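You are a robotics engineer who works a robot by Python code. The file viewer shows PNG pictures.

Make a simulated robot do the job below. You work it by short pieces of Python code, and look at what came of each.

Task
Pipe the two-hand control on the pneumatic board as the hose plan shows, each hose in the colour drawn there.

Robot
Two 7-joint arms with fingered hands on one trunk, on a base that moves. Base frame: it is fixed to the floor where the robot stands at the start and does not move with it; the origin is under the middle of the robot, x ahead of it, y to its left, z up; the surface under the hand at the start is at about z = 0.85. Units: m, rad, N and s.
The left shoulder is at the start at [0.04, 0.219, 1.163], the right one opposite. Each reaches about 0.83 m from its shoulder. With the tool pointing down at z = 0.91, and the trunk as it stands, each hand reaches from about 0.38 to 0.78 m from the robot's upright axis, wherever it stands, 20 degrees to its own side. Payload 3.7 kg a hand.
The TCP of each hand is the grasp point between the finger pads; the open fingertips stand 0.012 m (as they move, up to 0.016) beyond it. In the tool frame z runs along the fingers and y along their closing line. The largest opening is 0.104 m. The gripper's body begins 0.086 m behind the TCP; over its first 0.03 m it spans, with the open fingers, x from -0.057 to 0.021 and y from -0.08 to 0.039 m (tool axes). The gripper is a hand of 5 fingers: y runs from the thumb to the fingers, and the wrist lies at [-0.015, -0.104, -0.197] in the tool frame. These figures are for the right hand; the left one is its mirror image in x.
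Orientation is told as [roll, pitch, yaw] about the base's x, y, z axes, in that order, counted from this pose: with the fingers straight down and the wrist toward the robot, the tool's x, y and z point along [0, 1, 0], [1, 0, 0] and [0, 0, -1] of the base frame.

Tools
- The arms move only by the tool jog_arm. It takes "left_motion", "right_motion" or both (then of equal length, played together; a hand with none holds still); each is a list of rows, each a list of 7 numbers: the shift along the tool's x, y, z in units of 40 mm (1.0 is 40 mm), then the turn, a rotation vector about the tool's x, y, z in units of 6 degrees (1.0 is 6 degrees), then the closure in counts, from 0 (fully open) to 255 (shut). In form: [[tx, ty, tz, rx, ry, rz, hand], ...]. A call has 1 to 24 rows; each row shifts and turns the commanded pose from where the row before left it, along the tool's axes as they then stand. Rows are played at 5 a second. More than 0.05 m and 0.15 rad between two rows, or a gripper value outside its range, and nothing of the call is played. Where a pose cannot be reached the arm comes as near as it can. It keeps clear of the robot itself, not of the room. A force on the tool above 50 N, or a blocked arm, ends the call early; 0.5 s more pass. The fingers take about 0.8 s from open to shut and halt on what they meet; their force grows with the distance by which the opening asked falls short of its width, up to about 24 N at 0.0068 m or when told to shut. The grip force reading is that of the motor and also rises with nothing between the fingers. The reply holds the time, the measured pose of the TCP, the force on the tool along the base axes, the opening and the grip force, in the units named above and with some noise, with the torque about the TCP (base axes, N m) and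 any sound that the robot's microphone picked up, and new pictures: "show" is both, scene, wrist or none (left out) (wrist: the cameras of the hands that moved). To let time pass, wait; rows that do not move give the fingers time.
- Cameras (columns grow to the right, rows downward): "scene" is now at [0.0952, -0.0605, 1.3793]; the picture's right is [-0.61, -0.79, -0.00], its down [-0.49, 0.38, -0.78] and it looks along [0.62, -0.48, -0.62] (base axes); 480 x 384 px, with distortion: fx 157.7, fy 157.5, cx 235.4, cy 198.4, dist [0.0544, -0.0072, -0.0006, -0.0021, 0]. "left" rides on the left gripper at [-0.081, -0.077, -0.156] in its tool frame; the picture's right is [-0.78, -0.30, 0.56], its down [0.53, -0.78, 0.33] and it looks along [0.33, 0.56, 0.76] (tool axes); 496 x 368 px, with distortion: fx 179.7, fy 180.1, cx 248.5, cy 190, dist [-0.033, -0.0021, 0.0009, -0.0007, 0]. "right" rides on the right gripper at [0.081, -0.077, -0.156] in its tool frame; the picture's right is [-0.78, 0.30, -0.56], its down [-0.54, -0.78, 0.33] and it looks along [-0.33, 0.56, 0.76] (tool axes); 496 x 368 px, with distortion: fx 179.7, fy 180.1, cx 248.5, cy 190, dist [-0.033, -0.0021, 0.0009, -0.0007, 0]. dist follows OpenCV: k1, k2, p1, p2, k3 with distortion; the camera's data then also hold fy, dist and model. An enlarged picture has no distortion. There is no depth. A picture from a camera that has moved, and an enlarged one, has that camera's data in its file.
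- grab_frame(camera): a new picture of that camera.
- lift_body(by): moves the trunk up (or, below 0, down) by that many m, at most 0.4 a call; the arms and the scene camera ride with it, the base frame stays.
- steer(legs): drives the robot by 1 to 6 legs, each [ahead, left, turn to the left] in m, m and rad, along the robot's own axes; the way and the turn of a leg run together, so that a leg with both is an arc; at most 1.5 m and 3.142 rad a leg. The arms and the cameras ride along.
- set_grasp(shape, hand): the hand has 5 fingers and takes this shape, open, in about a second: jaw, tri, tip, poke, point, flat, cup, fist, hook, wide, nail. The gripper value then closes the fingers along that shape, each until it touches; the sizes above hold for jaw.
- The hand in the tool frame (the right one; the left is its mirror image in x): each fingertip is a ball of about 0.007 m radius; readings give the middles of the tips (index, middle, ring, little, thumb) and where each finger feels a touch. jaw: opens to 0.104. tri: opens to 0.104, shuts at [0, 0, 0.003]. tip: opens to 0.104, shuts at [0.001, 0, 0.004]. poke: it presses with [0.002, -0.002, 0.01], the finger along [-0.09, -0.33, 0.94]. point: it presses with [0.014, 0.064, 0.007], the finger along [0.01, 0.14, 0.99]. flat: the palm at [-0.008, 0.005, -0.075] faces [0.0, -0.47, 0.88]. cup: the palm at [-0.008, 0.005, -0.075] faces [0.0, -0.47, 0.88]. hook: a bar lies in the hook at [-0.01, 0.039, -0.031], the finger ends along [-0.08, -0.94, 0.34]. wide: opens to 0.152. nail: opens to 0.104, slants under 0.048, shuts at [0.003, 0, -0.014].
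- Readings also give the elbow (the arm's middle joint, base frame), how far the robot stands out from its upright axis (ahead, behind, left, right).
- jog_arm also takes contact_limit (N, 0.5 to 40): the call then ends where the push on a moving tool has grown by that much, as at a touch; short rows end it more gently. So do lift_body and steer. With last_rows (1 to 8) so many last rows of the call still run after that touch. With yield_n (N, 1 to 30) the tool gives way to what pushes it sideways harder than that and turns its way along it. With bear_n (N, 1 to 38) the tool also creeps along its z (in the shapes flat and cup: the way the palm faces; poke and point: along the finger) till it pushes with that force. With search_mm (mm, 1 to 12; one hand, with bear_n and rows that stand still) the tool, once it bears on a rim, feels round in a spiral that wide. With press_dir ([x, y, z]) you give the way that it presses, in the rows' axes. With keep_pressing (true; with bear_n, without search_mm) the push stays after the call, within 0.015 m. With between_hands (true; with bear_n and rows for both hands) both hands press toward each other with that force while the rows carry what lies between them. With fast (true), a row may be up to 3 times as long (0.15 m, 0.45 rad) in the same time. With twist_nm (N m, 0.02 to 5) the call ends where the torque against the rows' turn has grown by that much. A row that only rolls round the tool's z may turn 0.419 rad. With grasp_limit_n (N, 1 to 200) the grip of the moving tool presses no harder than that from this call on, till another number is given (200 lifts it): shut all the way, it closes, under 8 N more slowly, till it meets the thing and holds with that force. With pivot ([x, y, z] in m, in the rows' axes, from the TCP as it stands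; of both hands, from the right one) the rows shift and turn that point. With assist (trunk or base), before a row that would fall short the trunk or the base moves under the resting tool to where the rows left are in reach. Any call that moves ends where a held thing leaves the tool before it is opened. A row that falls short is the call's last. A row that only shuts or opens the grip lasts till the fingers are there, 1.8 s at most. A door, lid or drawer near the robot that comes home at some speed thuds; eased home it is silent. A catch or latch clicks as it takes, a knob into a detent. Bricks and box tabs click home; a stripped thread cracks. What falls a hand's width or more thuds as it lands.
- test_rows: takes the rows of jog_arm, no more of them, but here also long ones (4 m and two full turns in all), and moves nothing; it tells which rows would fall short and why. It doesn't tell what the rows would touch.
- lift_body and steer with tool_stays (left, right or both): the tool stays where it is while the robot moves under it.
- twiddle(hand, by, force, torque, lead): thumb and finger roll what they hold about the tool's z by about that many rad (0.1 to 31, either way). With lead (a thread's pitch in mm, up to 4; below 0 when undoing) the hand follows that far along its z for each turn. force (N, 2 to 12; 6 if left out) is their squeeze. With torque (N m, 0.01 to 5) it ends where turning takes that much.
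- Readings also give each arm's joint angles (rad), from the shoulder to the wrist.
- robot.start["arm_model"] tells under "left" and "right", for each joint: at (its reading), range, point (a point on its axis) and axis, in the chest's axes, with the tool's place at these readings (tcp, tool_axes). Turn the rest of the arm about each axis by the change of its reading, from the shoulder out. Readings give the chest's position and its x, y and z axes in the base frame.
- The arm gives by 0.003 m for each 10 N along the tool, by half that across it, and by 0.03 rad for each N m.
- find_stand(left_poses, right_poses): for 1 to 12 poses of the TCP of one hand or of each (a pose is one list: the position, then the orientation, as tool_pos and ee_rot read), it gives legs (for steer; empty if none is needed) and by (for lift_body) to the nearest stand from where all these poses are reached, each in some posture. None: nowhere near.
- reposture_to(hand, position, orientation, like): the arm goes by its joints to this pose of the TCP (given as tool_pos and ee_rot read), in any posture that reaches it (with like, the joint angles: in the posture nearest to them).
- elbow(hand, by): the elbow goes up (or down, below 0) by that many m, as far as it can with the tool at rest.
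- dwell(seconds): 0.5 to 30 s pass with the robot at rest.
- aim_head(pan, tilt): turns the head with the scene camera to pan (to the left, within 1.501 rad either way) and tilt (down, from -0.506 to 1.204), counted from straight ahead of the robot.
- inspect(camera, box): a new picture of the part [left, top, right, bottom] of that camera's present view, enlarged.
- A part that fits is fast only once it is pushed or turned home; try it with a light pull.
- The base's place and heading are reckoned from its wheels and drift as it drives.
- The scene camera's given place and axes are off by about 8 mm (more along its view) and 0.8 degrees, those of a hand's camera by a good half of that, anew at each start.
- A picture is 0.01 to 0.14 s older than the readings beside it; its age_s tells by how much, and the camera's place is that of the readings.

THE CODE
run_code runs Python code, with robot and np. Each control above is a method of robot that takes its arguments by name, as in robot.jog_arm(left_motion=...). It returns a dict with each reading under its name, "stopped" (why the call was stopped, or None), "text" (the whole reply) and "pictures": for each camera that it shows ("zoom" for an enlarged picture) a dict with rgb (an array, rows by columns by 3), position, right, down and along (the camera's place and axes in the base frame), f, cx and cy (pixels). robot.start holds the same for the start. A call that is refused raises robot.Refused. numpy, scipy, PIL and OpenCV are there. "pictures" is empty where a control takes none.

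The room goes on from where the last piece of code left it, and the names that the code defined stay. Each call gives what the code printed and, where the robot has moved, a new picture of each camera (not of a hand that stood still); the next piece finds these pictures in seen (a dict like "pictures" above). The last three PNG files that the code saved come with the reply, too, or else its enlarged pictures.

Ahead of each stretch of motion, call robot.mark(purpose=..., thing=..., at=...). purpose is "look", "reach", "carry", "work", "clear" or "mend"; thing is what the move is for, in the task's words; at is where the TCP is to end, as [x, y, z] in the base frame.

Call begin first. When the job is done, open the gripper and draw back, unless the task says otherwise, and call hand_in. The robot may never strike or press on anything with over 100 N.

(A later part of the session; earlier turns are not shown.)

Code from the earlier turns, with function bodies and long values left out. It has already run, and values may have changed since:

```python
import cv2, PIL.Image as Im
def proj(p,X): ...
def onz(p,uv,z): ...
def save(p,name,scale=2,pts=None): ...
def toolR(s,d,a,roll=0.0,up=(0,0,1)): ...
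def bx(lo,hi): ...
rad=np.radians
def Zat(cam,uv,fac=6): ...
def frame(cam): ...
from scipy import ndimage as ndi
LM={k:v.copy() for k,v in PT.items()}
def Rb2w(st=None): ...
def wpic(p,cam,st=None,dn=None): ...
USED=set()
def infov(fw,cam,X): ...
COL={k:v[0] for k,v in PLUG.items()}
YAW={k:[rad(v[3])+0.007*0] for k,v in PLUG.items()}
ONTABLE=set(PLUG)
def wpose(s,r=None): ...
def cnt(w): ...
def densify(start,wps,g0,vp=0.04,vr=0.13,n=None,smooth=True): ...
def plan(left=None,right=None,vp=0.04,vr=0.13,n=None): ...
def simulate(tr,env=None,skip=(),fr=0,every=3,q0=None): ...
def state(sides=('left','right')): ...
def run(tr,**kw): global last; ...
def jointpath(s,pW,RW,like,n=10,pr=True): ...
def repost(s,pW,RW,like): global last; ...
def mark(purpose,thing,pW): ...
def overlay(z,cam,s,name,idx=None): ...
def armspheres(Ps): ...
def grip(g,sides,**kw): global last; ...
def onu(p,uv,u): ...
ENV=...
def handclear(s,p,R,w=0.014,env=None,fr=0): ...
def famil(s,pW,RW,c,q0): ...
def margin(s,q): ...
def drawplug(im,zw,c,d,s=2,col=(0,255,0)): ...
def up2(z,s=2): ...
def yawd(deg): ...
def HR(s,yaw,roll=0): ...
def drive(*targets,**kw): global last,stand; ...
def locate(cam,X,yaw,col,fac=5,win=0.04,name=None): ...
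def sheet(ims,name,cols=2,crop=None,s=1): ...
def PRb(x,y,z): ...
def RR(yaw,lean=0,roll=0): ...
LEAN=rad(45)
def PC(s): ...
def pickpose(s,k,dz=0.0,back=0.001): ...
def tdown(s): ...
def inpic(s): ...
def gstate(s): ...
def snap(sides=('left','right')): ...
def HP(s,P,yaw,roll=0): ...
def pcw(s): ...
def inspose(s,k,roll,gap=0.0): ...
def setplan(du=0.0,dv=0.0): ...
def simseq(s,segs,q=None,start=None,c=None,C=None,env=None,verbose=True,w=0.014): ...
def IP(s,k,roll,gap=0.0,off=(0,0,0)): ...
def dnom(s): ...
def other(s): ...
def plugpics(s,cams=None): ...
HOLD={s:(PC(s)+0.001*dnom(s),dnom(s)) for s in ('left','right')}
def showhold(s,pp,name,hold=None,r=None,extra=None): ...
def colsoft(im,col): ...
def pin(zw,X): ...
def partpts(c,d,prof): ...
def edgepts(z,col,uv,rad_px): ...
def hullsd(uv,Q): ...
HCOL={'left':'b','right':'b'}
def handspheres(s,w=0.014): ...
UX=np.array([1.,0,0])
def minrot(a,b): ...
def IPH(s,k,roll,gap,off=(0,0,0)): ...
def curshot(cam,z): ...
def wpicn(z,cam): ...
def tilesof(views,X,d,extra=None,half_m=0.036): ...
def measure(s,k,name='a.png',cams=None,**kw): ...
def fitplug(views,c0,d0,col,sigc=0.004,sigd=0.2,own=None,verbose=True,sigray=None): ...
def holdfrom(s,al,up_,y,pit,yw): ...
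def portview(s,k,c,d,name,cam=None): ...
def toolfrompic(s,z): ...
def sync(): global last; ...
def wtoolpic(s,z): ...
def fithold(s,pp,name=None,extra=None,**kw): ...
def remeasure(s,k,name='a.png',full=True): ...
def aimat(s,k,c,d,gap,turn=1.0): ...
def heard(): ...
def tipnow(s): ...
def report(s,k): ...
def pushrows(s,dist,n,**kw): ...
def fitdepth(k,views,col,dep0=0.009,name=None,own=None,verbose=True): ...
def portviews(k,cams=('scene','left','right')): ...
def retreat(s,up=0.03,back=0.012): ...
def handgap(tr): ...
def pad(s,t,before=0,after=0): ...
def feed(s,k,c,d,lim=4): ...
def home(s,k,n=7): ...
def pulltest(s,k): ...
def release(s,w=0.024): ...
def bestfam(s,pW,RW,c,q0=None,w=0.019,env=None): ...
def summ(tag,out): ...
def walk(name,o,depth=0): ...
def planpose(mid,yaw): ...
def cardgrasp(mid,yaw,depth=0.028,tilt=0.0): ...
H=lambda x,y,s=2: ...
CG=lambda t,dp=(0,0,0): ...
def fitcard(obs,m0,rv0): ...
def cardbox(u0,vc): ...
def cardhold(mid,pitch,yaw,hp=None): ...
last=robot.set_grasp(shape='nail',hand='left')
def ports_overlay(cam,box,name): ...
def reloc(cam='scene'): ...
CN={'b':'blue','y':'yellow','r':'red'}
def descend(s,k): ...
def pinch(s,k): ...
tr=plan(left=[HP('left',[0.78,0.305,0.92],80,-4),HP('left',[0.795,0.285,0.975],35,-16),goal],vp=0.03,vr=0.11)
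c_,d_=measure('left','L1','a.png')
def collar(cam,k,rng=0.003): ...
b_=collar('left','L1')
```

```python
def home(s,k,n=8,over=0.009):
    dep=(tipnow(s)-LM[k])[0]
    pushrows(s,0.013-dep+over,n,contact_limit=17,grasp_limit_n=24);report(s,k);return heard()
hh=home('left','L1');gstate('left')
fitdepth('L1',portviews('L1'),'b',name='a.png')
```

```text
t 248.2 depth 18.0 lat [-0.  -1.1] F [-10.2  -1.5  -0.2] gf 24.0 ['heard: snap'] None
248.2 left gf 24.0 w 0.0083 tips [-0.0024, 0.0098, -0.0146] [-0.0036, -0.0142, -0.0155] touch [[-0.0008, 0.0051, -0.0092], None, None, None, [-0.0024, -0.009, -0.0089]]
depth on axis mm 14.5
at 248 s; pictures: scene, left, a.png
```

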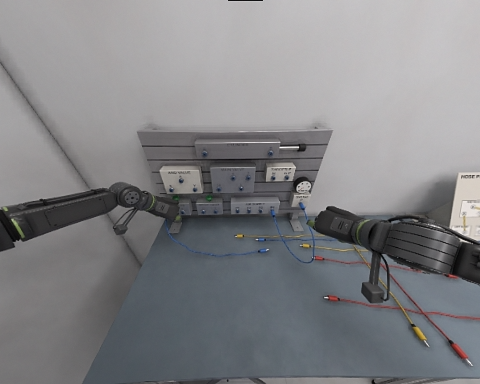

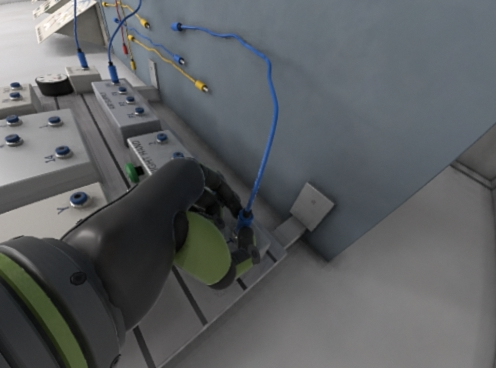

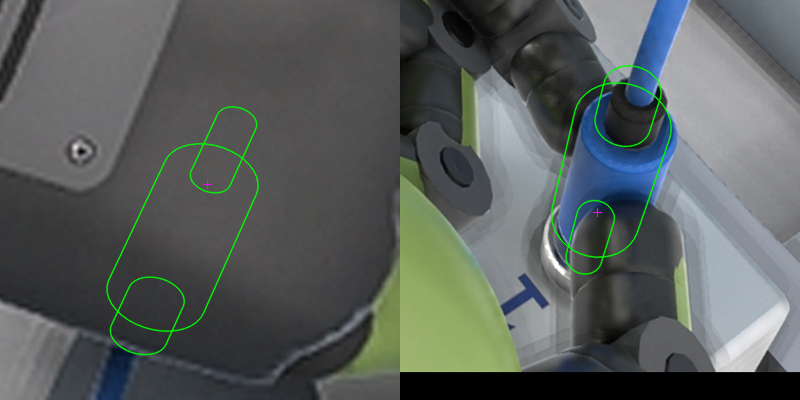

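```python
F1=pulltest('left','L1');print('pull',F1)
if F1>2.5:
    mark('clear','blue hose at LEFT HAND port 1',wpose('left')[0]+[-0.1,-0.03,0.12]);release('left');USED.add('L1')
def findfree(k,X,yaw,col,cams=('scene','right','left'),win=0.06):
    out=[]
    for cam in cams:
        if infov(wpic(frame(cam),cam),cam,X) is None: continue
        r_=locate(cam,X,yaw,col,fac=6 if cam=='scene' else 4,win=win,name=cam[0]+'_loc.png')
        if r_ is not None and r_[2]<0.0007 and abs(r_[3])<0.0008: out.append(r_);X=r_[0];yaw=r_[1]
    if out:
        LM[k+'2']=np.mean([o[0] for o in out],0);YAW[k+'2']=[o[1] for o in out];COL[k+'2']=col;ONTABLE.add(k+'2');ONTABLE.discard(k);print(k+'2',LM[k+'2'],np.degrees(YAW[k+'2']))
    return out
fw=wpic(frame('scene'),'scene');X=onz(fw,(264,251),0.8577);print(X)
o_=findfree('Dr',X,rad(-80),'b',win=0.03)
```

```text
t 249.4 depth 17.2 lat [ 0.5 -1.3] F [ 2.  -1.2 -2.8] gf 24.3 [] None
t 249.9 depth 16.5 lat [ 1.8 -0.9] F [ 5.  -0.2 -0.9] gf 23.3 [] None
pull 5.024032393651094
251.0 left gf 0.1 w 0.0249 tips [-0.003, 0.0207, -0.014] [-0.002, -0.0203, -0.0155] touch [None, None, None, None, None]
[ 0.7689 -0.1201  0.8577]
scene [ 0.7705 -0.1157  0.8577] -81.2 rms 0.21 size 0.22
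right [ 0.7689 -0.1149  0.8577] -81.7 rms 0.21 size 0.29
left [ 0.774  -0.1223  0.8577] -75.7 rms 0.95 size -1.92
Dr2 [ 0.7697 -0.1153  0.8577] [-81.174  -81.6781]
at 251 s; pictures: scene, left, s_loc.png, r_loc.png, l_loc.png
```

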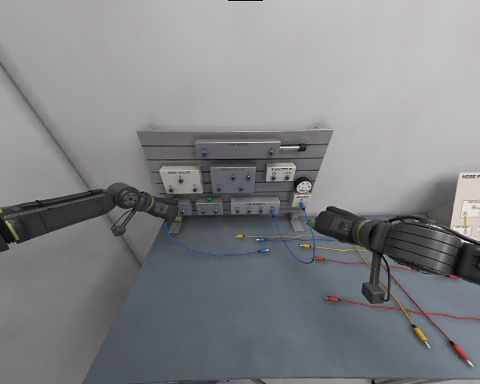

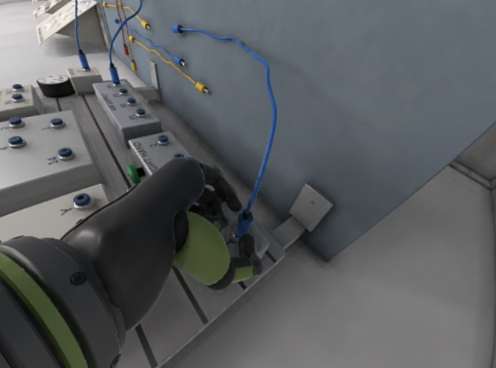

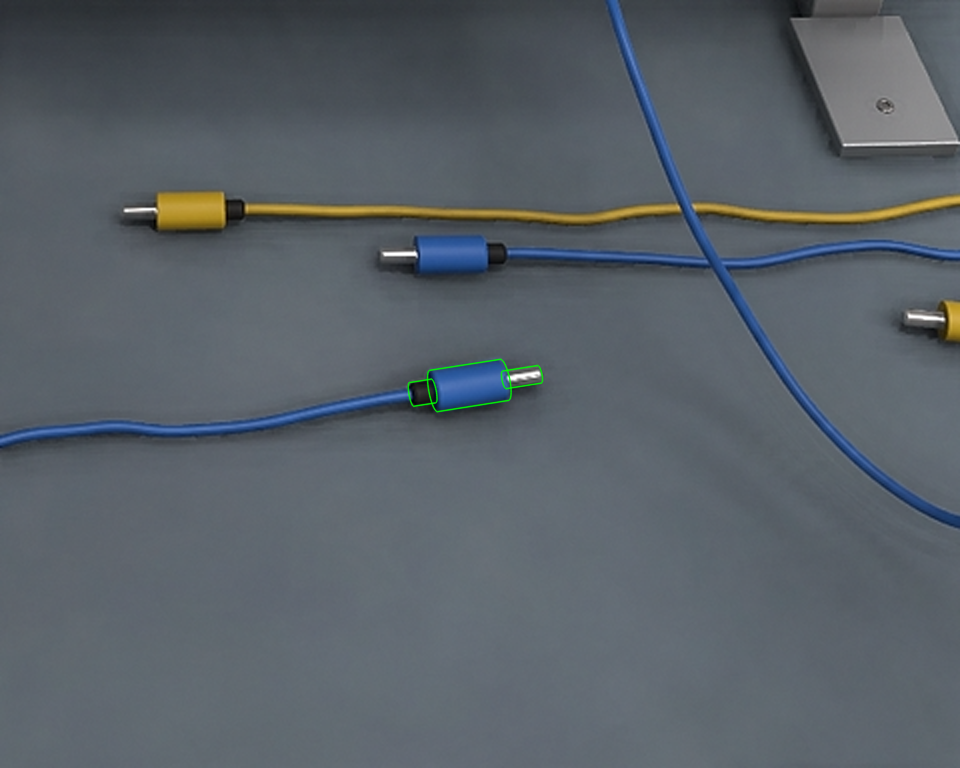

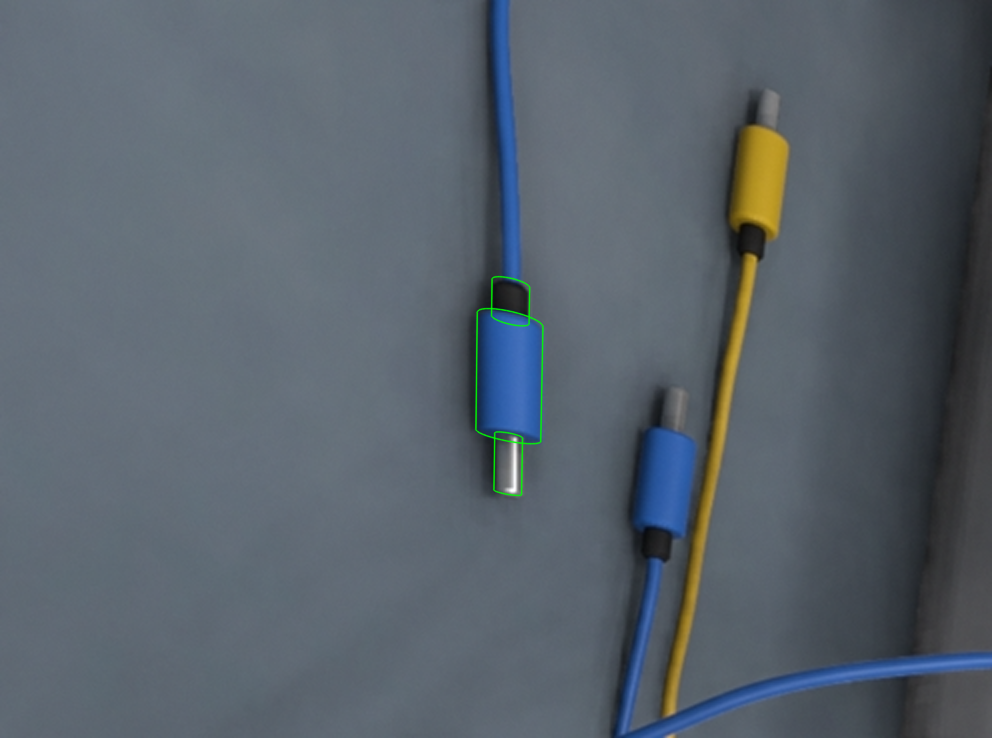

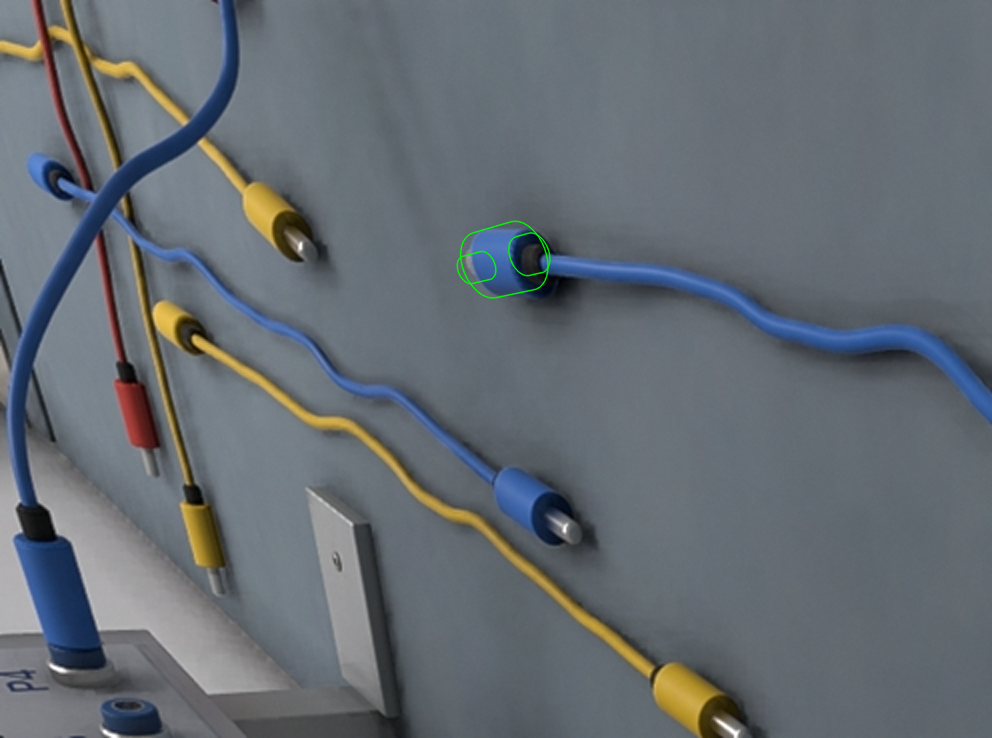

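```python
W=cnt(0.024)
lw=[retreat('left'),HP('left',[0.72,0.27,1.10],-5,-25)]
rw=[HP('right',[0.745,-0.125,1.0],-75),pickpose('right','Dr2',0.05),pickpose('right','Dr2',0.008)]
n=max(densify(wpose('left'),lw,W),densify(wpose('right'),rw,W))
tr=plan(left=lw,right=rw);simulate(tr,every=0);handgap(tr)
goal=IPH('right','P1',-10,0.016) if 'right' in HOLD else None
HOLD['right']=holdfrom('right',3,-2,0,5,-3)
for roll in (0,-15,10):
    print(roll);simseq('right',[rw,[HP('right',[0.775,-0.10,0.92],-72,roll*0.2),HP('right',[0.795,-0.04,0.975],-32,roll*0.7),IPH('right','P1',roll,0.016)],[IPH('right','P1',roll,-0.018)]])
```

```text
left worst (0.013, 'btnL', 'lDIP', 0)
right worst (0.008, 'table', 'itip', 10)
arm gap (0.181, 'iPIP', 'wrist', 8)
0
  right n11 [ 1.17  0.29 -1.76  1.59  0.29 -1.73  1.01] el [ 0.58 -0.28  1.1 ] min|q6| 1.08 lim 0.04 dq 0.21 e 0.000 (0.008, 'table', 'itip') (0.0441, 'table', 'cam')
  right n14 [ 1.8   0.44 -2.18  1.62  1.23 -0.18 -0.32] el [ 0.58 -0.33  1.28] min|q6| 0.18 lim 0.28 dq 0.23 e 0.000 (0.0239, 'table', 'itip') (0.0601, 'table', 'cam')
  right n3 [ 1.97  0.2  -2.55  1.45  1.2   0.14 -0.  ] el [ 0.59 -0.26  1.33] min|q6| 0.09 lim 0.02 dq 0.26 e 0.000 (0.0092, 'sup', 'rPIP') (0.0429, 'main', 'flange')
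-15
  right n11 [ 1.17  0.29 -1.76  1.59  0.29 -1.73  1.01] el [ 0.58 -0.28  1.1 ] min|q6| 1.08 lim 0.04 dq 0.21 e 0.000 (0.008, 'table', 'itip') (0.0441, 'table', 'cam')
  right n14 [ 1.6   0.43 -1.8   1.58  1.21 -0.71 -0.6 ] el [ 0.59 -0.33  1.22] min|q6| 0.71 lim 0.28 dq 0.20 e 0.000 (0.0237, 'table', 'itip') (0.0612, 'table', 'cam')
  right n3 [ 1.59  0.38 -1.79  1.41  1.34 -0.68 -0.77] el [ 0.6  -0.31  1.22] min|q6| 0.68 lim 0.77 dq 0.06 e 0.000 (0.01, 'sup', 'rPIP') (0.0429, 'main', 'flange')
10
  right n11 [ 1.17  0.29 -1.76  1.59  0.29 -1.73  1.01] el [ 0.58 -0.28  1.1 ] min|q6| 1.08 lim 0.04 dq 0.21 e 0.000 (0.008, 'table', 'itip') (0.0441, 'table', 'cam')
  right n14 [ 1.74  0.52 -2.15  1.61  0.63 -0.02  0.26] el [ 0.58 -0.35  1.26] min|q6| 0.02 lim 0.28 dq 0.21 e 0.000 (0.0243, 'table', 'itip') (0.0595, 'table', 'cam')
  right n3 [ 1.77  0.42 -2.25  1.45  0.67  0.11  0.31] el [ 0.59 -0.32  1.27] min|q6| 0.02 lim 0.32 dq 0.06 e 0.000 (0.0098, 'sup', 'rPIP') (0.0432, 'main', 'flange')
at 251 s; pictures: none, as the robot has not moved
```

```python
def lift(s,n=3):
    p,R=wpose(s);run({s:[(p+[0,0,0.008*(i+1)],R,255.) for i in range(n)]},grasp_limit_n=12);gstate(s)
def ownview(s,name='a.png'):
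    save(Zat(s,proj(wpic(frame(s),s),pcw(s))),name,1)
def settle(s,k,tol=0.0015):
    sync();e=pickpose(s,k,0.008)[0]-wpose(s)[0];print('hover error mm',np.round(e*1e3,1));return np.abs(e[:2]).max()<0.003
mark('reach','blue hose (other plug)',pickpose('right','Dr2')[0]);run(tr,grasp_limit_n=10);ok=settle('right','Dr2');ownview('right','a.png')
fitdepth('L1',portviews('L1'),'b',name='b.png')
if ok:
    descend('right','Dr2');pinch('right','Dr2');mark('carry','blue hose to AIR SUPPLY P1',IPH('right','P1',-15,-0.013)[0]);lift('right');ownview('right','c.png')
```

```text
hover error mm [-0.8  0.8  0.2]
depth on axis mm 16.0
STOPPED stopped in row 4 (right hand): the force on the tool changed by as much as was asked; the commanded pose now lies on the row's line, as far along as the tool got
z of pinch 0.8568917698292117 F [ 1.  -0.4  2.7]
257.0 right gf 5.8 w 0.0129 tips [0.0028, 0.0116, -0.0139] [0.0022, -0.0172, -0.0155] touch [[0.0067, 0.0054, -0.007], None, None, None, None]
258.1 right gf 5.5 w 0.0088 tips [0.0034, 0.0107, -0.013] [0.0022, -0.0138, -0.0147] touch [[0.0023, 0.0058, -0.011], None, None, None, [0.0017, -0.0079, -0.0119]]
at 258 s; pictures: scene, right, left, a.png, b.png, c.png
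```

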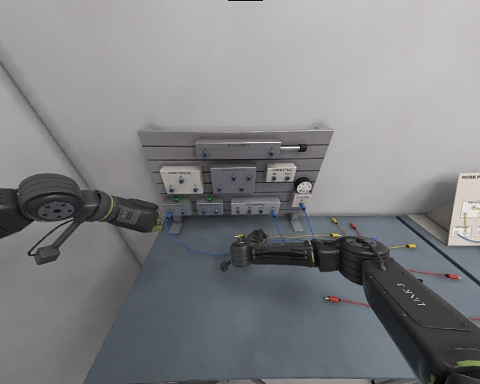

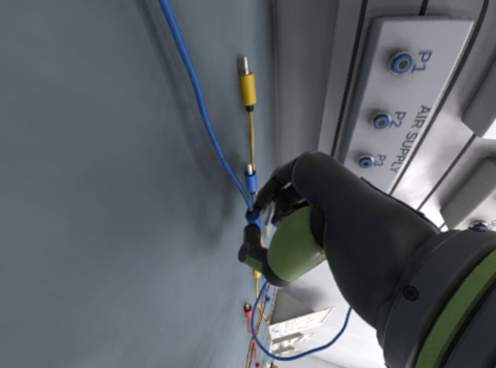

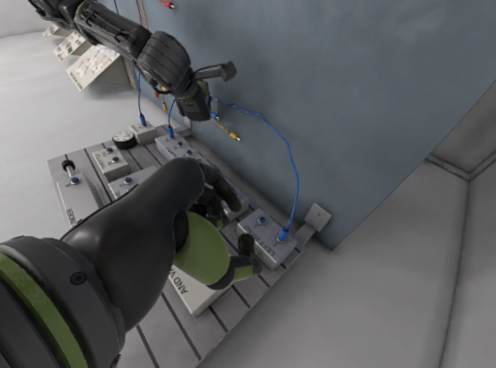

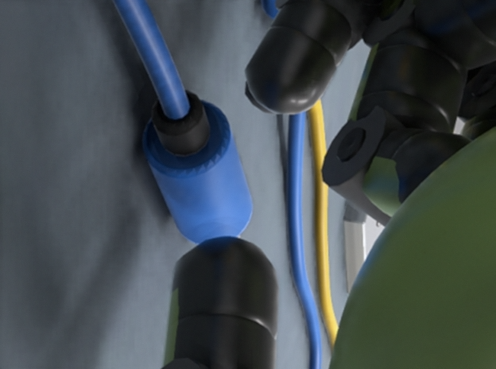

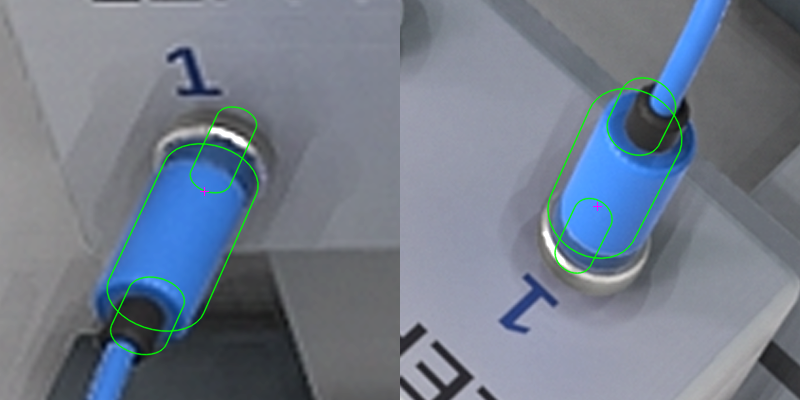

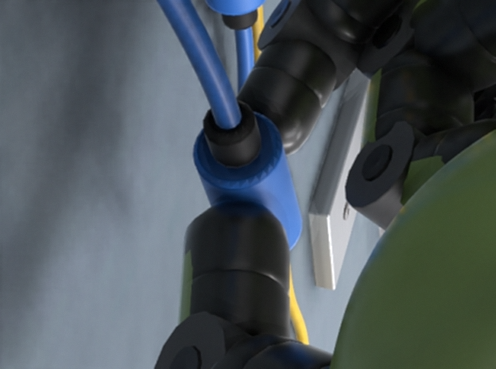

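```python
def approach(s,k,wps,roll,gap=0.016,lw=None):
    tr=plan(**{s:wps+[IPH(s,k,roll,gap)]},**({other(s):lw} if lw else {}),vp=0.03,vr=0.11);simulate(tr,every=0);handgap(tr);return tr
def look(s,k,name='a.png'):
    sync();c,d=measure(s,k,name);b=collar(s,k)
    if b is not None and b[0]>0.3 and np.hypot(*b[1:])<0.0028: LM[k][1:]+=b[1:]
    portview(s,k,c,d,'b.png');print('port - tip',np.round((LM[k]-c-0.026*d)*1e3,1));return c,d
tr=approach('right','P1',[HP('right',[0.775,-0.10,0.92],-72,-3),HP('right',[0.795,-0.04,0.975],-32,-10)],-15);run(tr);gstate('right')
c_,d_=look('right','P1')
```

```text
right worst (0.0323, 'table', 'itip', 0)
arm gap (0.182, 'iPIP', 'wrist', 1)
262.0 right gf 5.0 w 0.0092 tips [0.0034, 0.0107, -0.013] [0.0017, -0.0139, -0.0145] touch [[0.0008, 0.0062, -0.011], None, None, None, [0.0005, -0.008, -0.0126]]
scene 14 ['aA', 'aX', 'aY', 'm14', 'L2', 'R1', 'R2', 'cA', 'm4', 'm2', 'm1', 'tI', 'cB', 'tO']
left 5 ['cB', 'tI', 'tO', 'm2', 'L2']
right 6 ['P3', 'P2', 'L2', 'aA', 'aY', 'aX']
  fit sd mm [0.73 0.37 0.4 ] deg [0.4 0.3] offs [ 0.  -0.   0.1  0.   0.   0.   0.   0.   0. ] inl [219, 0, 0] [420, 16, 21]
right hold: along 3.7 up -0.7 y 1.1 mm; pitch up 5.0, toward fingers -1.1 deg tip [ 0.8585 -0.0073  0.9874] dir [ 0.9992  0.0404 -0.007 ]
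port - tip (mm) [16.2 -3.  -1.9] tilt deg [ 2.3 -0.4]
collar right P1 score 0.17 offset mm [ 0.1 -0. ]
port - tip [16.2 -3.  -1.9]
at 262 s; pictures: scene, right, a.png, b.png
```

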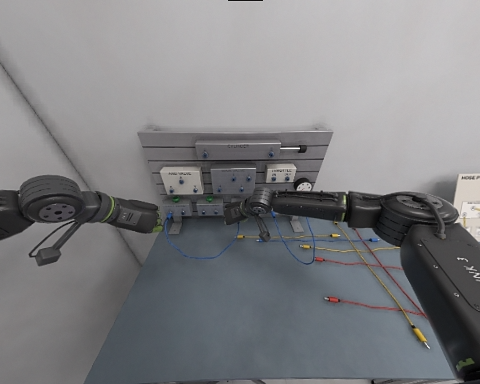

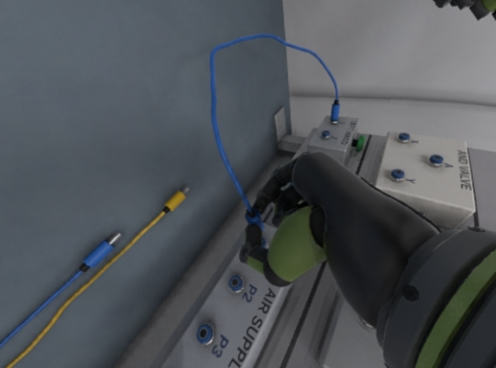

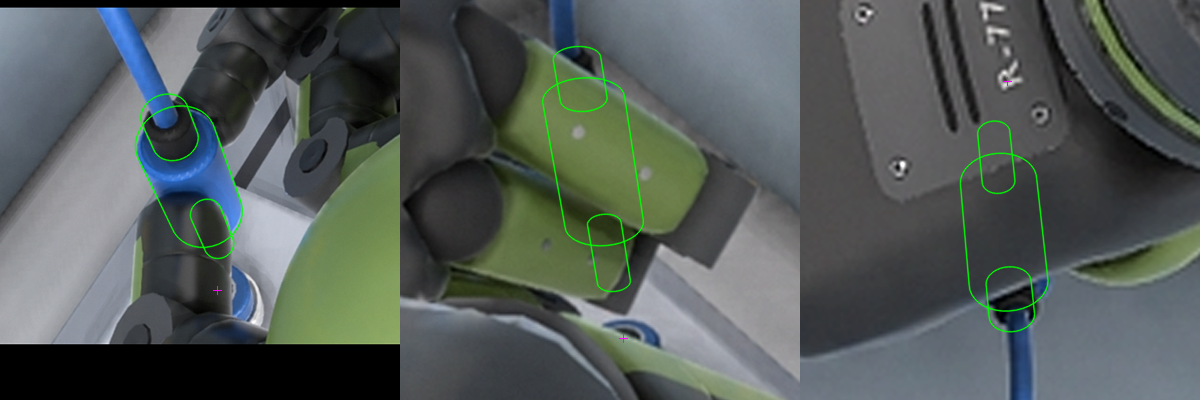

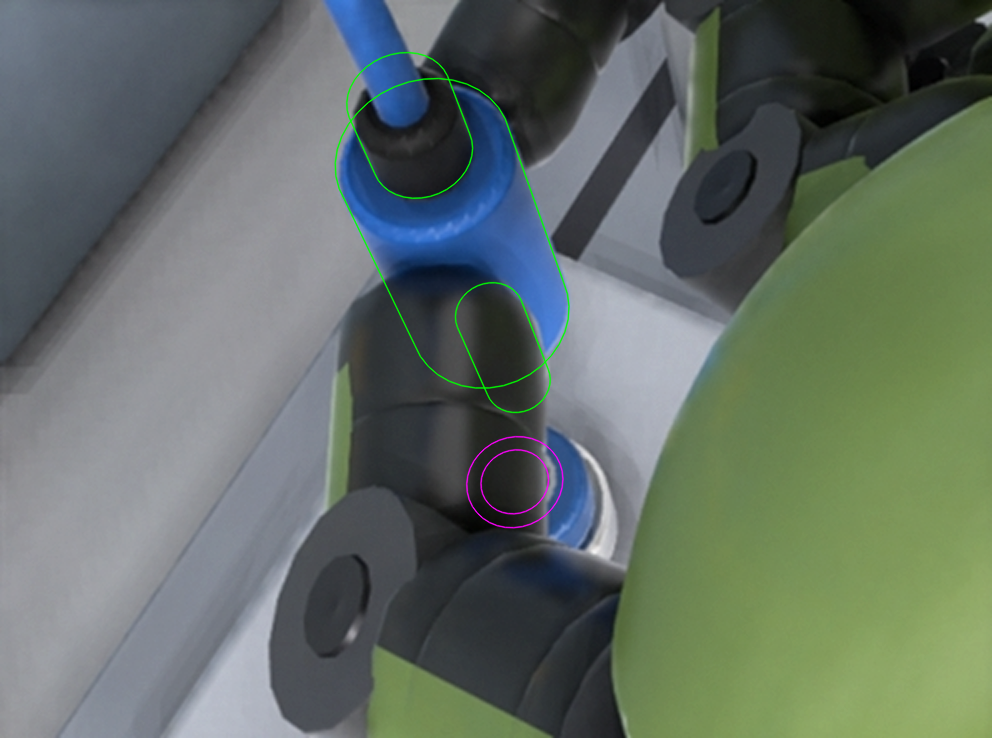

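```python
def pulltest(s,k):
    F0=(Rb2w()@last[s+'_contact_force'])[0];d0=(tipnow(s)-LM[k])[0]
    pushrows(s,-(0.0048+0.00045*max(0,-F0)),5);report(s,k);F1=(Rb2w()@last[s+'_contact_force'])[0]
    if F1<2.5 and (d0-(tipnow(s)-LM[k])[0])<0.006:
        pushrows(s,-0.002,2);report(s,k);F1=(Rb2w()@last[s+'_contact_force'])[0]
    return F1
LAB=dict(L1='LEFT HAND port 1',L2='LEFT HAND port 2',R1='RIGHT HAND port 1',R2='RIGHT HAND port 2',P1='AIR SUPPLY P1',P2='AIR SUPPLY P2',P3='AIR SUPPLY P3',aX='AND VALVE X',aY='AND VALVE Y',aA='AND VALVE A',m14='MAIN VALVE 14',m1='MAIN VALVE 1',m2='MAIN VALVE 2',m4='MAIN VALVE 4',tI='THROTTLE IN',tO='THROTTLE OUT',cA='CYLINDER A',cB='CYLINDER B')
def finish(s,k,w=0.024):
    nm=f'{CN[HCOL[s]]} hose at {LAB[k]}'
    hh=home(s,k)
    if not hh: print('NO SNAP');gstate(s);return False
    F1=pulltest(s,k)
    if F1<2.5: print('PULL WEAK',F1);return False
    mark('clear',nm,retreat(s)[0]);release(s,w);USED.add(k);return True
def plugin(s,k,c,d,w=0.024):
    mark('work',f'{CN[HCOL[s]]} hose into {LAB[k]}',aimat(s,k,c,d,-0.013)[0])
    dep=feed(s,k,c,d)
    if dep<0.0045: print('NOT IN');return False
    return finish(s,k,w)
ok=plugin('right','P1',c_,d_);print(ok)
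fitdepth('P1',portviews('P1'),'b',name='a.png')
```

```text
STOPPED stopped in row 9 (right hand): the force on the tool changed by as much as was asked; the commanded pose now lies on the row's line, as far along as the tool got
t 264.5 depth 6.7 lat [ 1.2 -0.7] F [-0.3 -0.6  0.4] gf 9.5 [] stopped in row 9 (right hand): the force on the tool changed by as much as was asked; the commanded pose now lies on the row's line, as far along as the tool got
t 266.6 depth 15.3 lat [ 2.6 -0.3] F [-12.4  -1.2  -0.1] gf 23.9 [] None
NO SNAP
266.6 right gf 23.9 w 0.0088 tips [0.0043, 0.0105, -0.0155] [0.0057, -0.0137, -0.015] touch [[0.0004, 0.0039, -0.0099], None, None, None, [0.0045, -0.0079, -0.0115]]
False
depth on axis mm 11.0
at 267 s; pictures: scene, right, a.png
```

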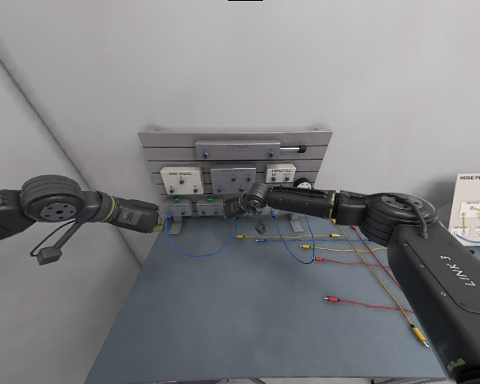

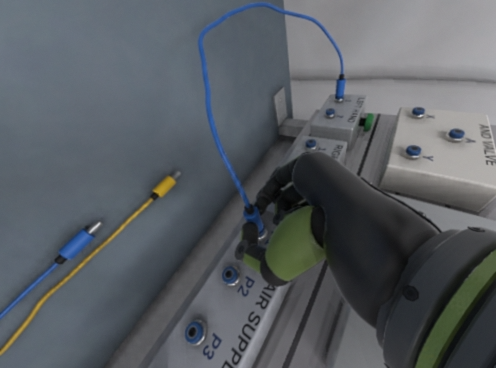

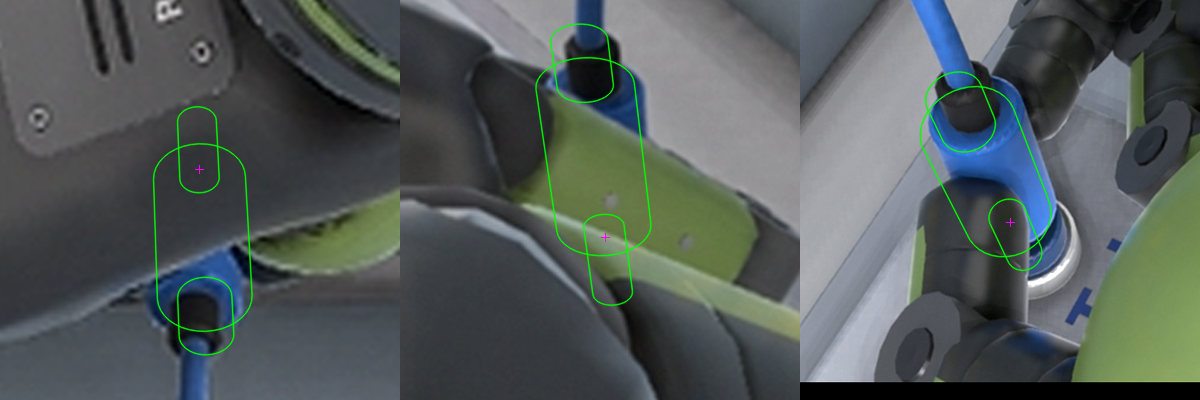

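```python
def more(s,k,dist=0.004,lat=True,n=3):
    p,R=wpose(s);e=(tipnow(s)-LM[k]);o=np.array([dist,-e[1]*0.7,-e[2]*0.7]) if lat else UX*dist
    F0=(Rb2w()@last[s+'_contact_force'])[0]
    run({s:[(p+o*(i+1)/n+UX*0,R,255.) for i in range(n)]},contact_limit=10);report(s,k);return heard()
hh=more('right','P1');gstate('right')
```

```text
t 267.4 depth 18.9 lat [ 3.2 -0.6] F [-13.5   1.1  -1.1] gf 24.4 ['heard: snap'] None
267.4 right gf 24.4 w 0.0088 tips [0.0043, 0.0105, -0.0155] [0.0057, -0.0137, -0.015] touch [[0.0, 0.0046, -0.0101], None, None, None, [0.0048, -0.0078, -0.0127]]
at 267 s; pictures: scene, right
```

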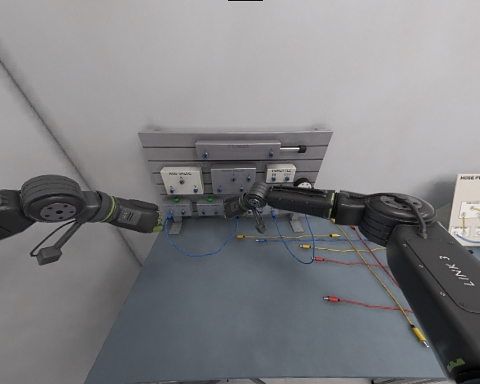

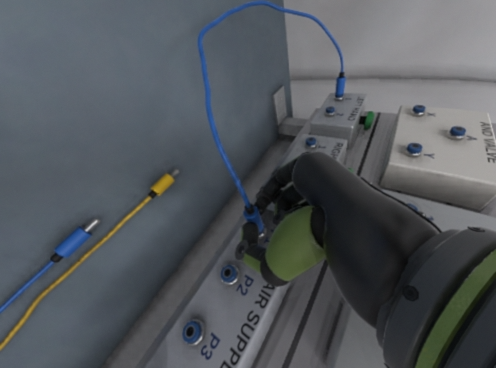

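```python
def home(s,k,n=9,over=0.012):
    dep=(tipnow(s)-LM[k])[0]
    pushrows(s,0.013-dep+over,n,contact_limit=17,grasp_limit_n=24);report(s,k);return heard()
F1=pulltest('right','P1')
if F1>2.5: mark('clear','blue hose at AIR SUPPLY P1',retreat('right')[0]);release('right');USED.add('P1')
def addplug(k):
    ENV['pl'+k]=bx(LM[k]+[-0.027,-0.0063,-0.0063],LM[k]+[0,0.0063,0.0063]);ENV['re'+k]=bx(LM[k]+[-0.036,-0.004,-0.004],LM[k]+[-0.027,0.004,0.004])
for k in USED: addplug(k)
def HPp(s,P,yaw,roll=0,pitch=0):
    d=yawd(yaw)*np.cos(rad(pitch))+np.array([0,0,np.sin(rad(pitch))]);R=toolR(s,d,LEAN,rad(roll));return (np.array(P,float)-R@PC(s),R)
toC=[retreat('right'),HP('right',[0.75,-0.12,1.09],-10,-10),HP('right',[0.76,-0.42,1.07],-55),pickpose('right','Cr',0.07),pickpose('right','Cr',0.008)]
outC=[pickpose('right','Cr',0.03),HP('right',[0.80,-0.66,1.0],-80),HPp('right',[0.76,-0.60,1.25],-45,0,15),HPp('right',[0.73,-0.48,1.41],-20,0,25),HPp('right',[0.66,-0.27,1.41],-5,0,25)]
landC=[HPp('right',[0.65,-0.22,1.36],0,-3,20),HPp('right',[0.65,0.03,1.26],0,-10,10),HP('right',[0.73,0.125,1.08],0,-15),IPH('right','R1',-15,0.016)]
q=simseq('right',[toC,outC,landC,[IPH('right','R1',-15,-0.018)],[IPH('right','R1',-15,0.02,(0,0,0.04)),HP('right',[0.66,-0.10,0.98],-70),HP('right',[0.65,-0.17,0.87],-90)],[HP('right',[0.67,-0.15,0.93],-75),HP('right',[0.76,-0.08,0.98],-25,-4),IPH('right','P2',-6,0.016)],[IPH('right','P2',-6,-0.018)]],w=0.016)
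```

```text
t 268.9 depth 15.2 lat [-0.2 -2.1] F [ 1.3 -0.6 -4. ] gf 24.1 [] None
t 269.4 depth 14.7 lat [-0.  -2.2] F [ 5.6 -0.8 -4.7] gf 23.7 [] None
270.5 right gf 0.0 w 0.0253 tips [0.0025, 0.0192, -0.0127] [0.0016, -0.0206, -0.0143] touch [None, None, None, None, None]
  right n23 [ 1.22  0.98 -1.81  0.95  0.45 -0.58  0.63] el [ 0.47 -0.46  1.16] min|q6| 0.58 lim 0.32 dq 0.19 e 0.000 (0.0071, 'plP1', 'ttip') (0.0442, 'table', 'cam')
  right n23 [ 2.31  1.38 -1.34  2.02  1.89 -1.06 -1.08] el [ 0.35 -0.51  1.28] min|q6| 0.52 lim 0.49 dq 0.22 e 0.000 (0.0256, 'table', 'itip') (0.0618, 'table', 'cam')
  right n20 [ 1.66 -0.02 -1.92  1.26  1.22 -0.68 -0.36] el [ 0.61 -0.18  1.24] min|q6| 0.68 lim 0.21 dq 0.16 e 0.000 (0.0413, 'RH', 'lPIP') (0.0806, 'and', 'flange')
  right n3 [ 1.62 -0.07 -1.89  1.07  1.36 -0.66 -0.58] el [ 0.61 -0.17  1.23] min|q6| 0.66 lim 0.34 dq 0.08 e 0.000 (0.0105, 'RH', 'rPIP') (0.047, 'and', 'flange')
  right n17 [ 1.4   0.34 -2.17  2.01  0.61 -1.91  1.59] el [ 0.59 -0.3   1.16] min|q6| 0.68 lim 0.08 dq 0.29 e 0.000 (0.0123, 'table', 'itip') (0.0484, 'table', 'cam')
  right n15 [ 2.01  0.38 -2.5   1.67  0.53 -0.05  0.52] el [ 0.57 -0.31  1.34] min|q6| 0.05 lim 0.06 dq 0.22 e 0.000 (0.0151, 'reP1', 'iDIP') (0.0607, 'table', 'cam')
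  right n3 [ 1.99  0.3  -2.55  1.5   0.52  0.07  0.58] el [ 0.58 -0.29  1.34] min|q6| 0.01 lim 0.02 dq 0.06 e 0.006 (-0.0003, 'plP1', 'iDIP') (0.0492, 'main', 'flange')
at 270 s; pictures: scene, right
```

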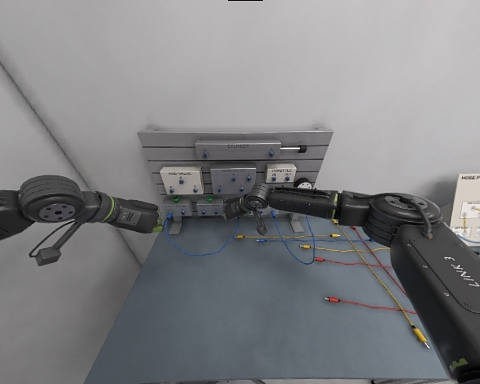

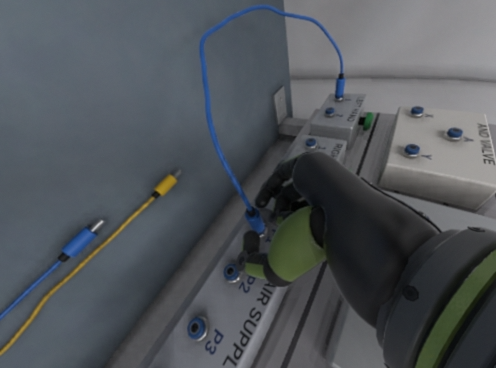

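```python
mark('reach','blue hose (right plug)',pickpose('right','Cr')[0])
tr=plan(right=toC,vp=0.045);run(tr,grasp_limit_n=10);ok=settle('right','Cr')
def hoverview(s,k,name='a.png'):
    fw=wpic(frame(s),s);z=Zat(s,proj(fw,LM[k]),5);zw=wpic(z,s);im=np.clip(up2(z)*1.2,0,255).astype(np.uint8);Im.fromarray(drawplug(im,zw,LM[k],yawd(np.degrees(np.median(YAW[k]))))).save(name)
hoverview('right','Cr');fitdepth('P1',portviews('P1'),'b',name='b.png');state(('right',))
```

```text
hover error mm [-0.7 -0.1 -0.3]
depth on axis mm 13.5
right p [ 0.8283 -0.6263  0.8579] d [-0.0001 -1.     -0.0012] F [-0.6  0.2  0.1] w 0.0243 gf 0.2 
   q [ 1.23  0.98 -1.81  0.96  0.44 -0.59  0.64] el [ 0.471 -0.463  1.156] (0.0462, 'table', 'cam')
t 275.8 chest [0.2583 0.0098 1.2243] stopped None {}
at 276 s; pictures: scene, right, a.png, b.png
```

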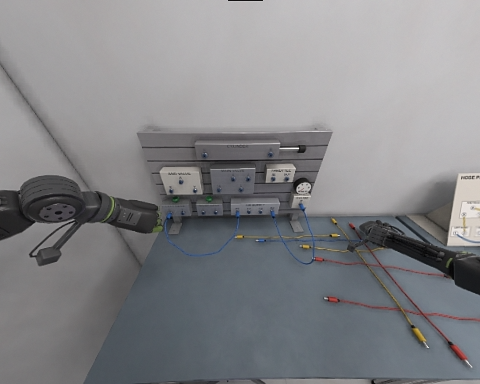

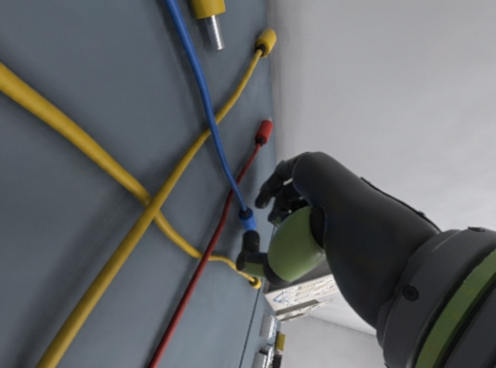

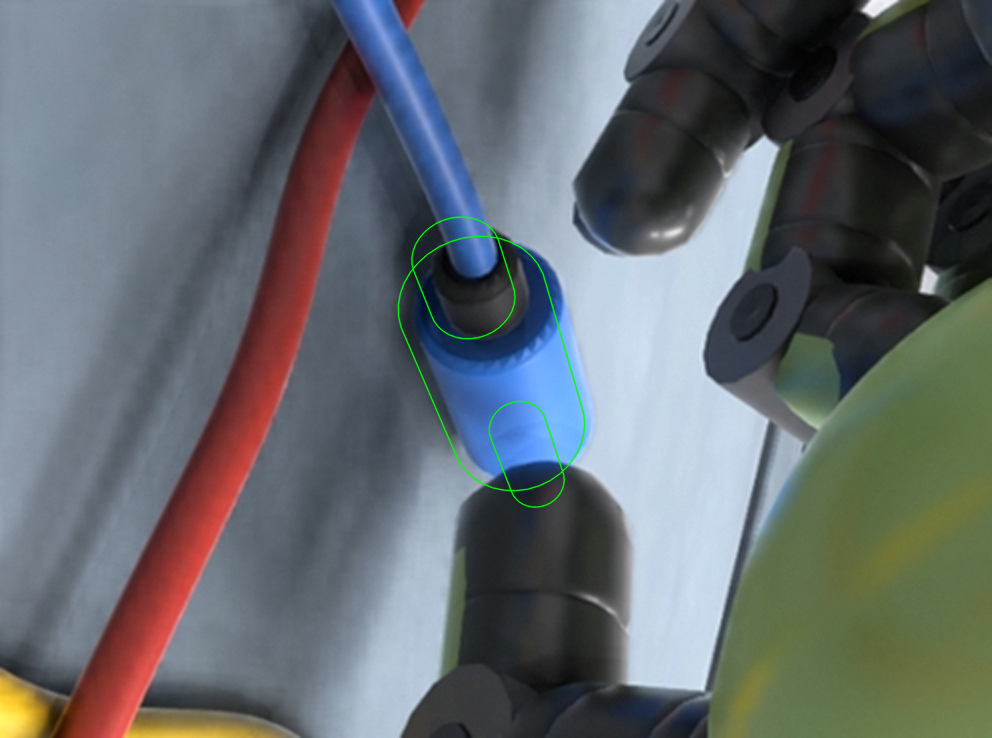

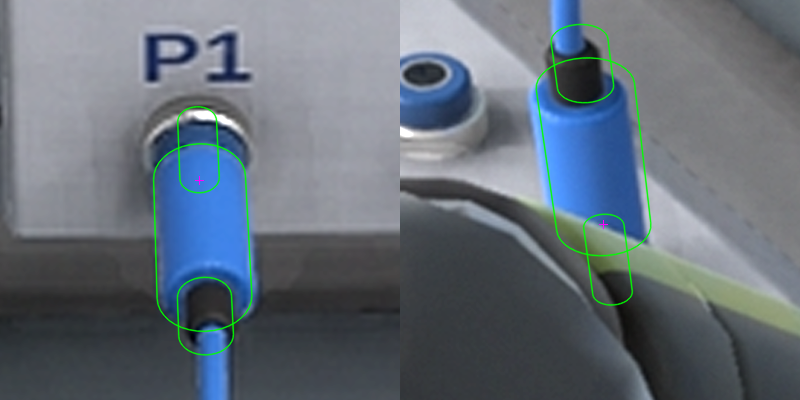

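```python
descend('right','Cr');pinch('right','Cr');ONTABLE.discard('Cl');mark('carry','blue hose to RIGHT HAND port 1',IPH('right','R1',-15,-0.013)[0]);lift('right',2)
if last['right_grip_width']>0.005:
    tr=plan(right=[HP('right',[0.81,-0.67,0.98],-82),HPp('right',[0.78,-0.66,1.15],-62,0,8),HPp('right',[0.75,-0.60,1.29],-45,0,15)],vp=0.03,vr=0.1);run(tr);gstate('right');state(('right',))
save(frame('scene'),'a.png',2);ownview('right','b.png')
```

```text
STOPPED stopped in row 4 (right hand): the force on the tool changed by as much as was asked; the commanded pose now lies on the row's line, as far along as the tool got
z of pinch 0.8584450278254088 F [0.1 0.  1.2]
278.2 right gf 6.0 w 0.0103 tips [0.0044, 0.0108, -0.0133] [0.0025, -0.0143, -0.015] touch [[0.0061, 0.006, -0.0086], None, None, None, [0.0026, -0.0081, -0.0149]]
279.1 right gf 5.4 w 0.009 tips [0.0036, 0.0102, -0.0137] [0.0029, -0.0129, -0.0154] touch [[0.0031, 0.0061, -0.0129], None, None, None, [0.0025, -0.008, -0.015]]
283.2 right gf 5.5 w 0.009 tips [0.0036, 0.0102, -0.0137] [0.0029, -0.0129, -0.0154] touch [[0.0031, 0.0063, -0.0137], None, None, None, [0.0027, -0.0083, -0.0149]]
right p [ 0.7572 -0.6078  1.2849] d [ 0.6856 -0.679   0.2625] F [-0.   1.2  0. ] w 0.009 gf 5.5 
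   q [ 1.95  1.52 -1.39  1.47  1.54 -0.96 -1.25] el [ 0.32  -0.525  1.244] (0.3228, 'back', 'flange')
t 283.2 chest [0.2565 0.0089 1.227 ] stopped None {'right_touch': [[0.0031, 0.0063, -0.0137], None, None, None, [0.0027, -0.0083, -0.0149]]}
at 283 s; pictures: scene, right, a.png, b.png
```

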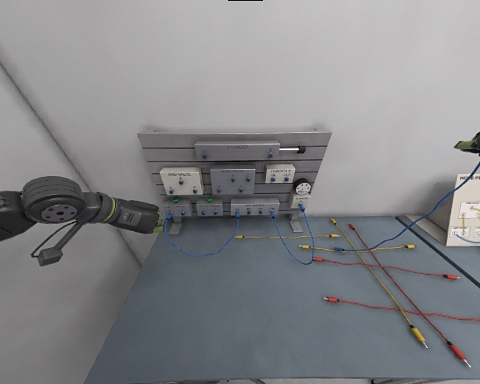

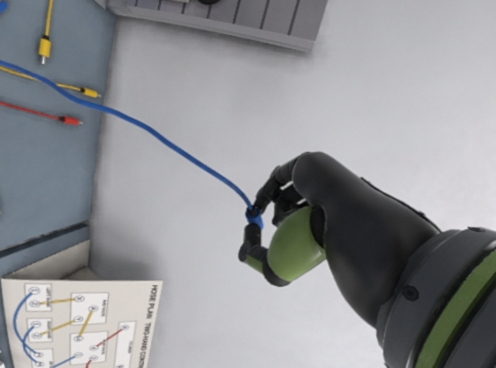

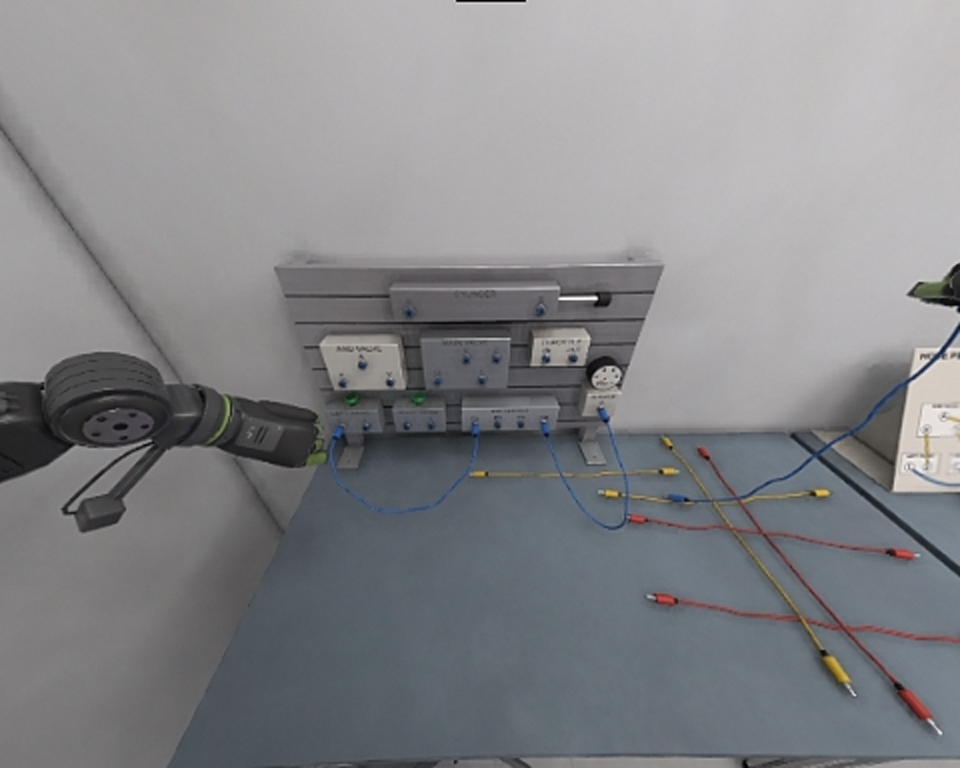

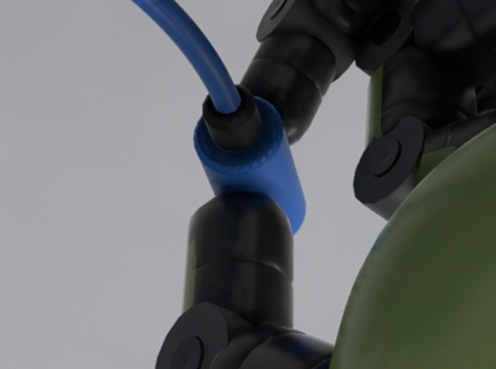

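```python
tr=plan(right=[HPp('right',[0.76,-0.50,1.39],-28,0,22),HPp('right',[0.70,-0.42,1.42],-14,0,25),HPp('right',[0.675,-0.33,1.42],-6,0,25),HPp('right',[0.685,-0.21,1.41],0,0,24)],vp=0.03,vr=0.1);simulate(tr,every=0);run(tr);gstate('right');state(('right',))
save(frame('scene'),'a.png',2)
```

```text
right worst (0.2302, 'board', 'iPIP', 5)
287.4 right gf 5.3 w 0.009 tips [0.0036, 0.0102, -0.0137] [0.0029, -0.0129, -0.0154] touch [[0.0031, 0.0062, -0.0135], None, None, None, [0.0025, -0.0083, -0.0147]]
right p [ 0.7024 -0.207   1.4083] d [ 0.9137 -0.0021  0.4065] F [ 0.3 -0.3  0.4] w 0.009 gf 5.3 
   q [ 2.13  1.18 -1.19  1.98  1.8  -1.04 -0.99] el [ 0.403 -0.495  1.3  ] (0.3332, 'cyl', 'flange')
t 287.4 chest [0.2574 0.0103 1.2191] stopped None {'right_touch': [[0.0031, 0.0062, -0.0135], None, None, None, [0.0025, -0.0083, -0.0147]]}
at 287 s; pictures: scene, right, a.png
```

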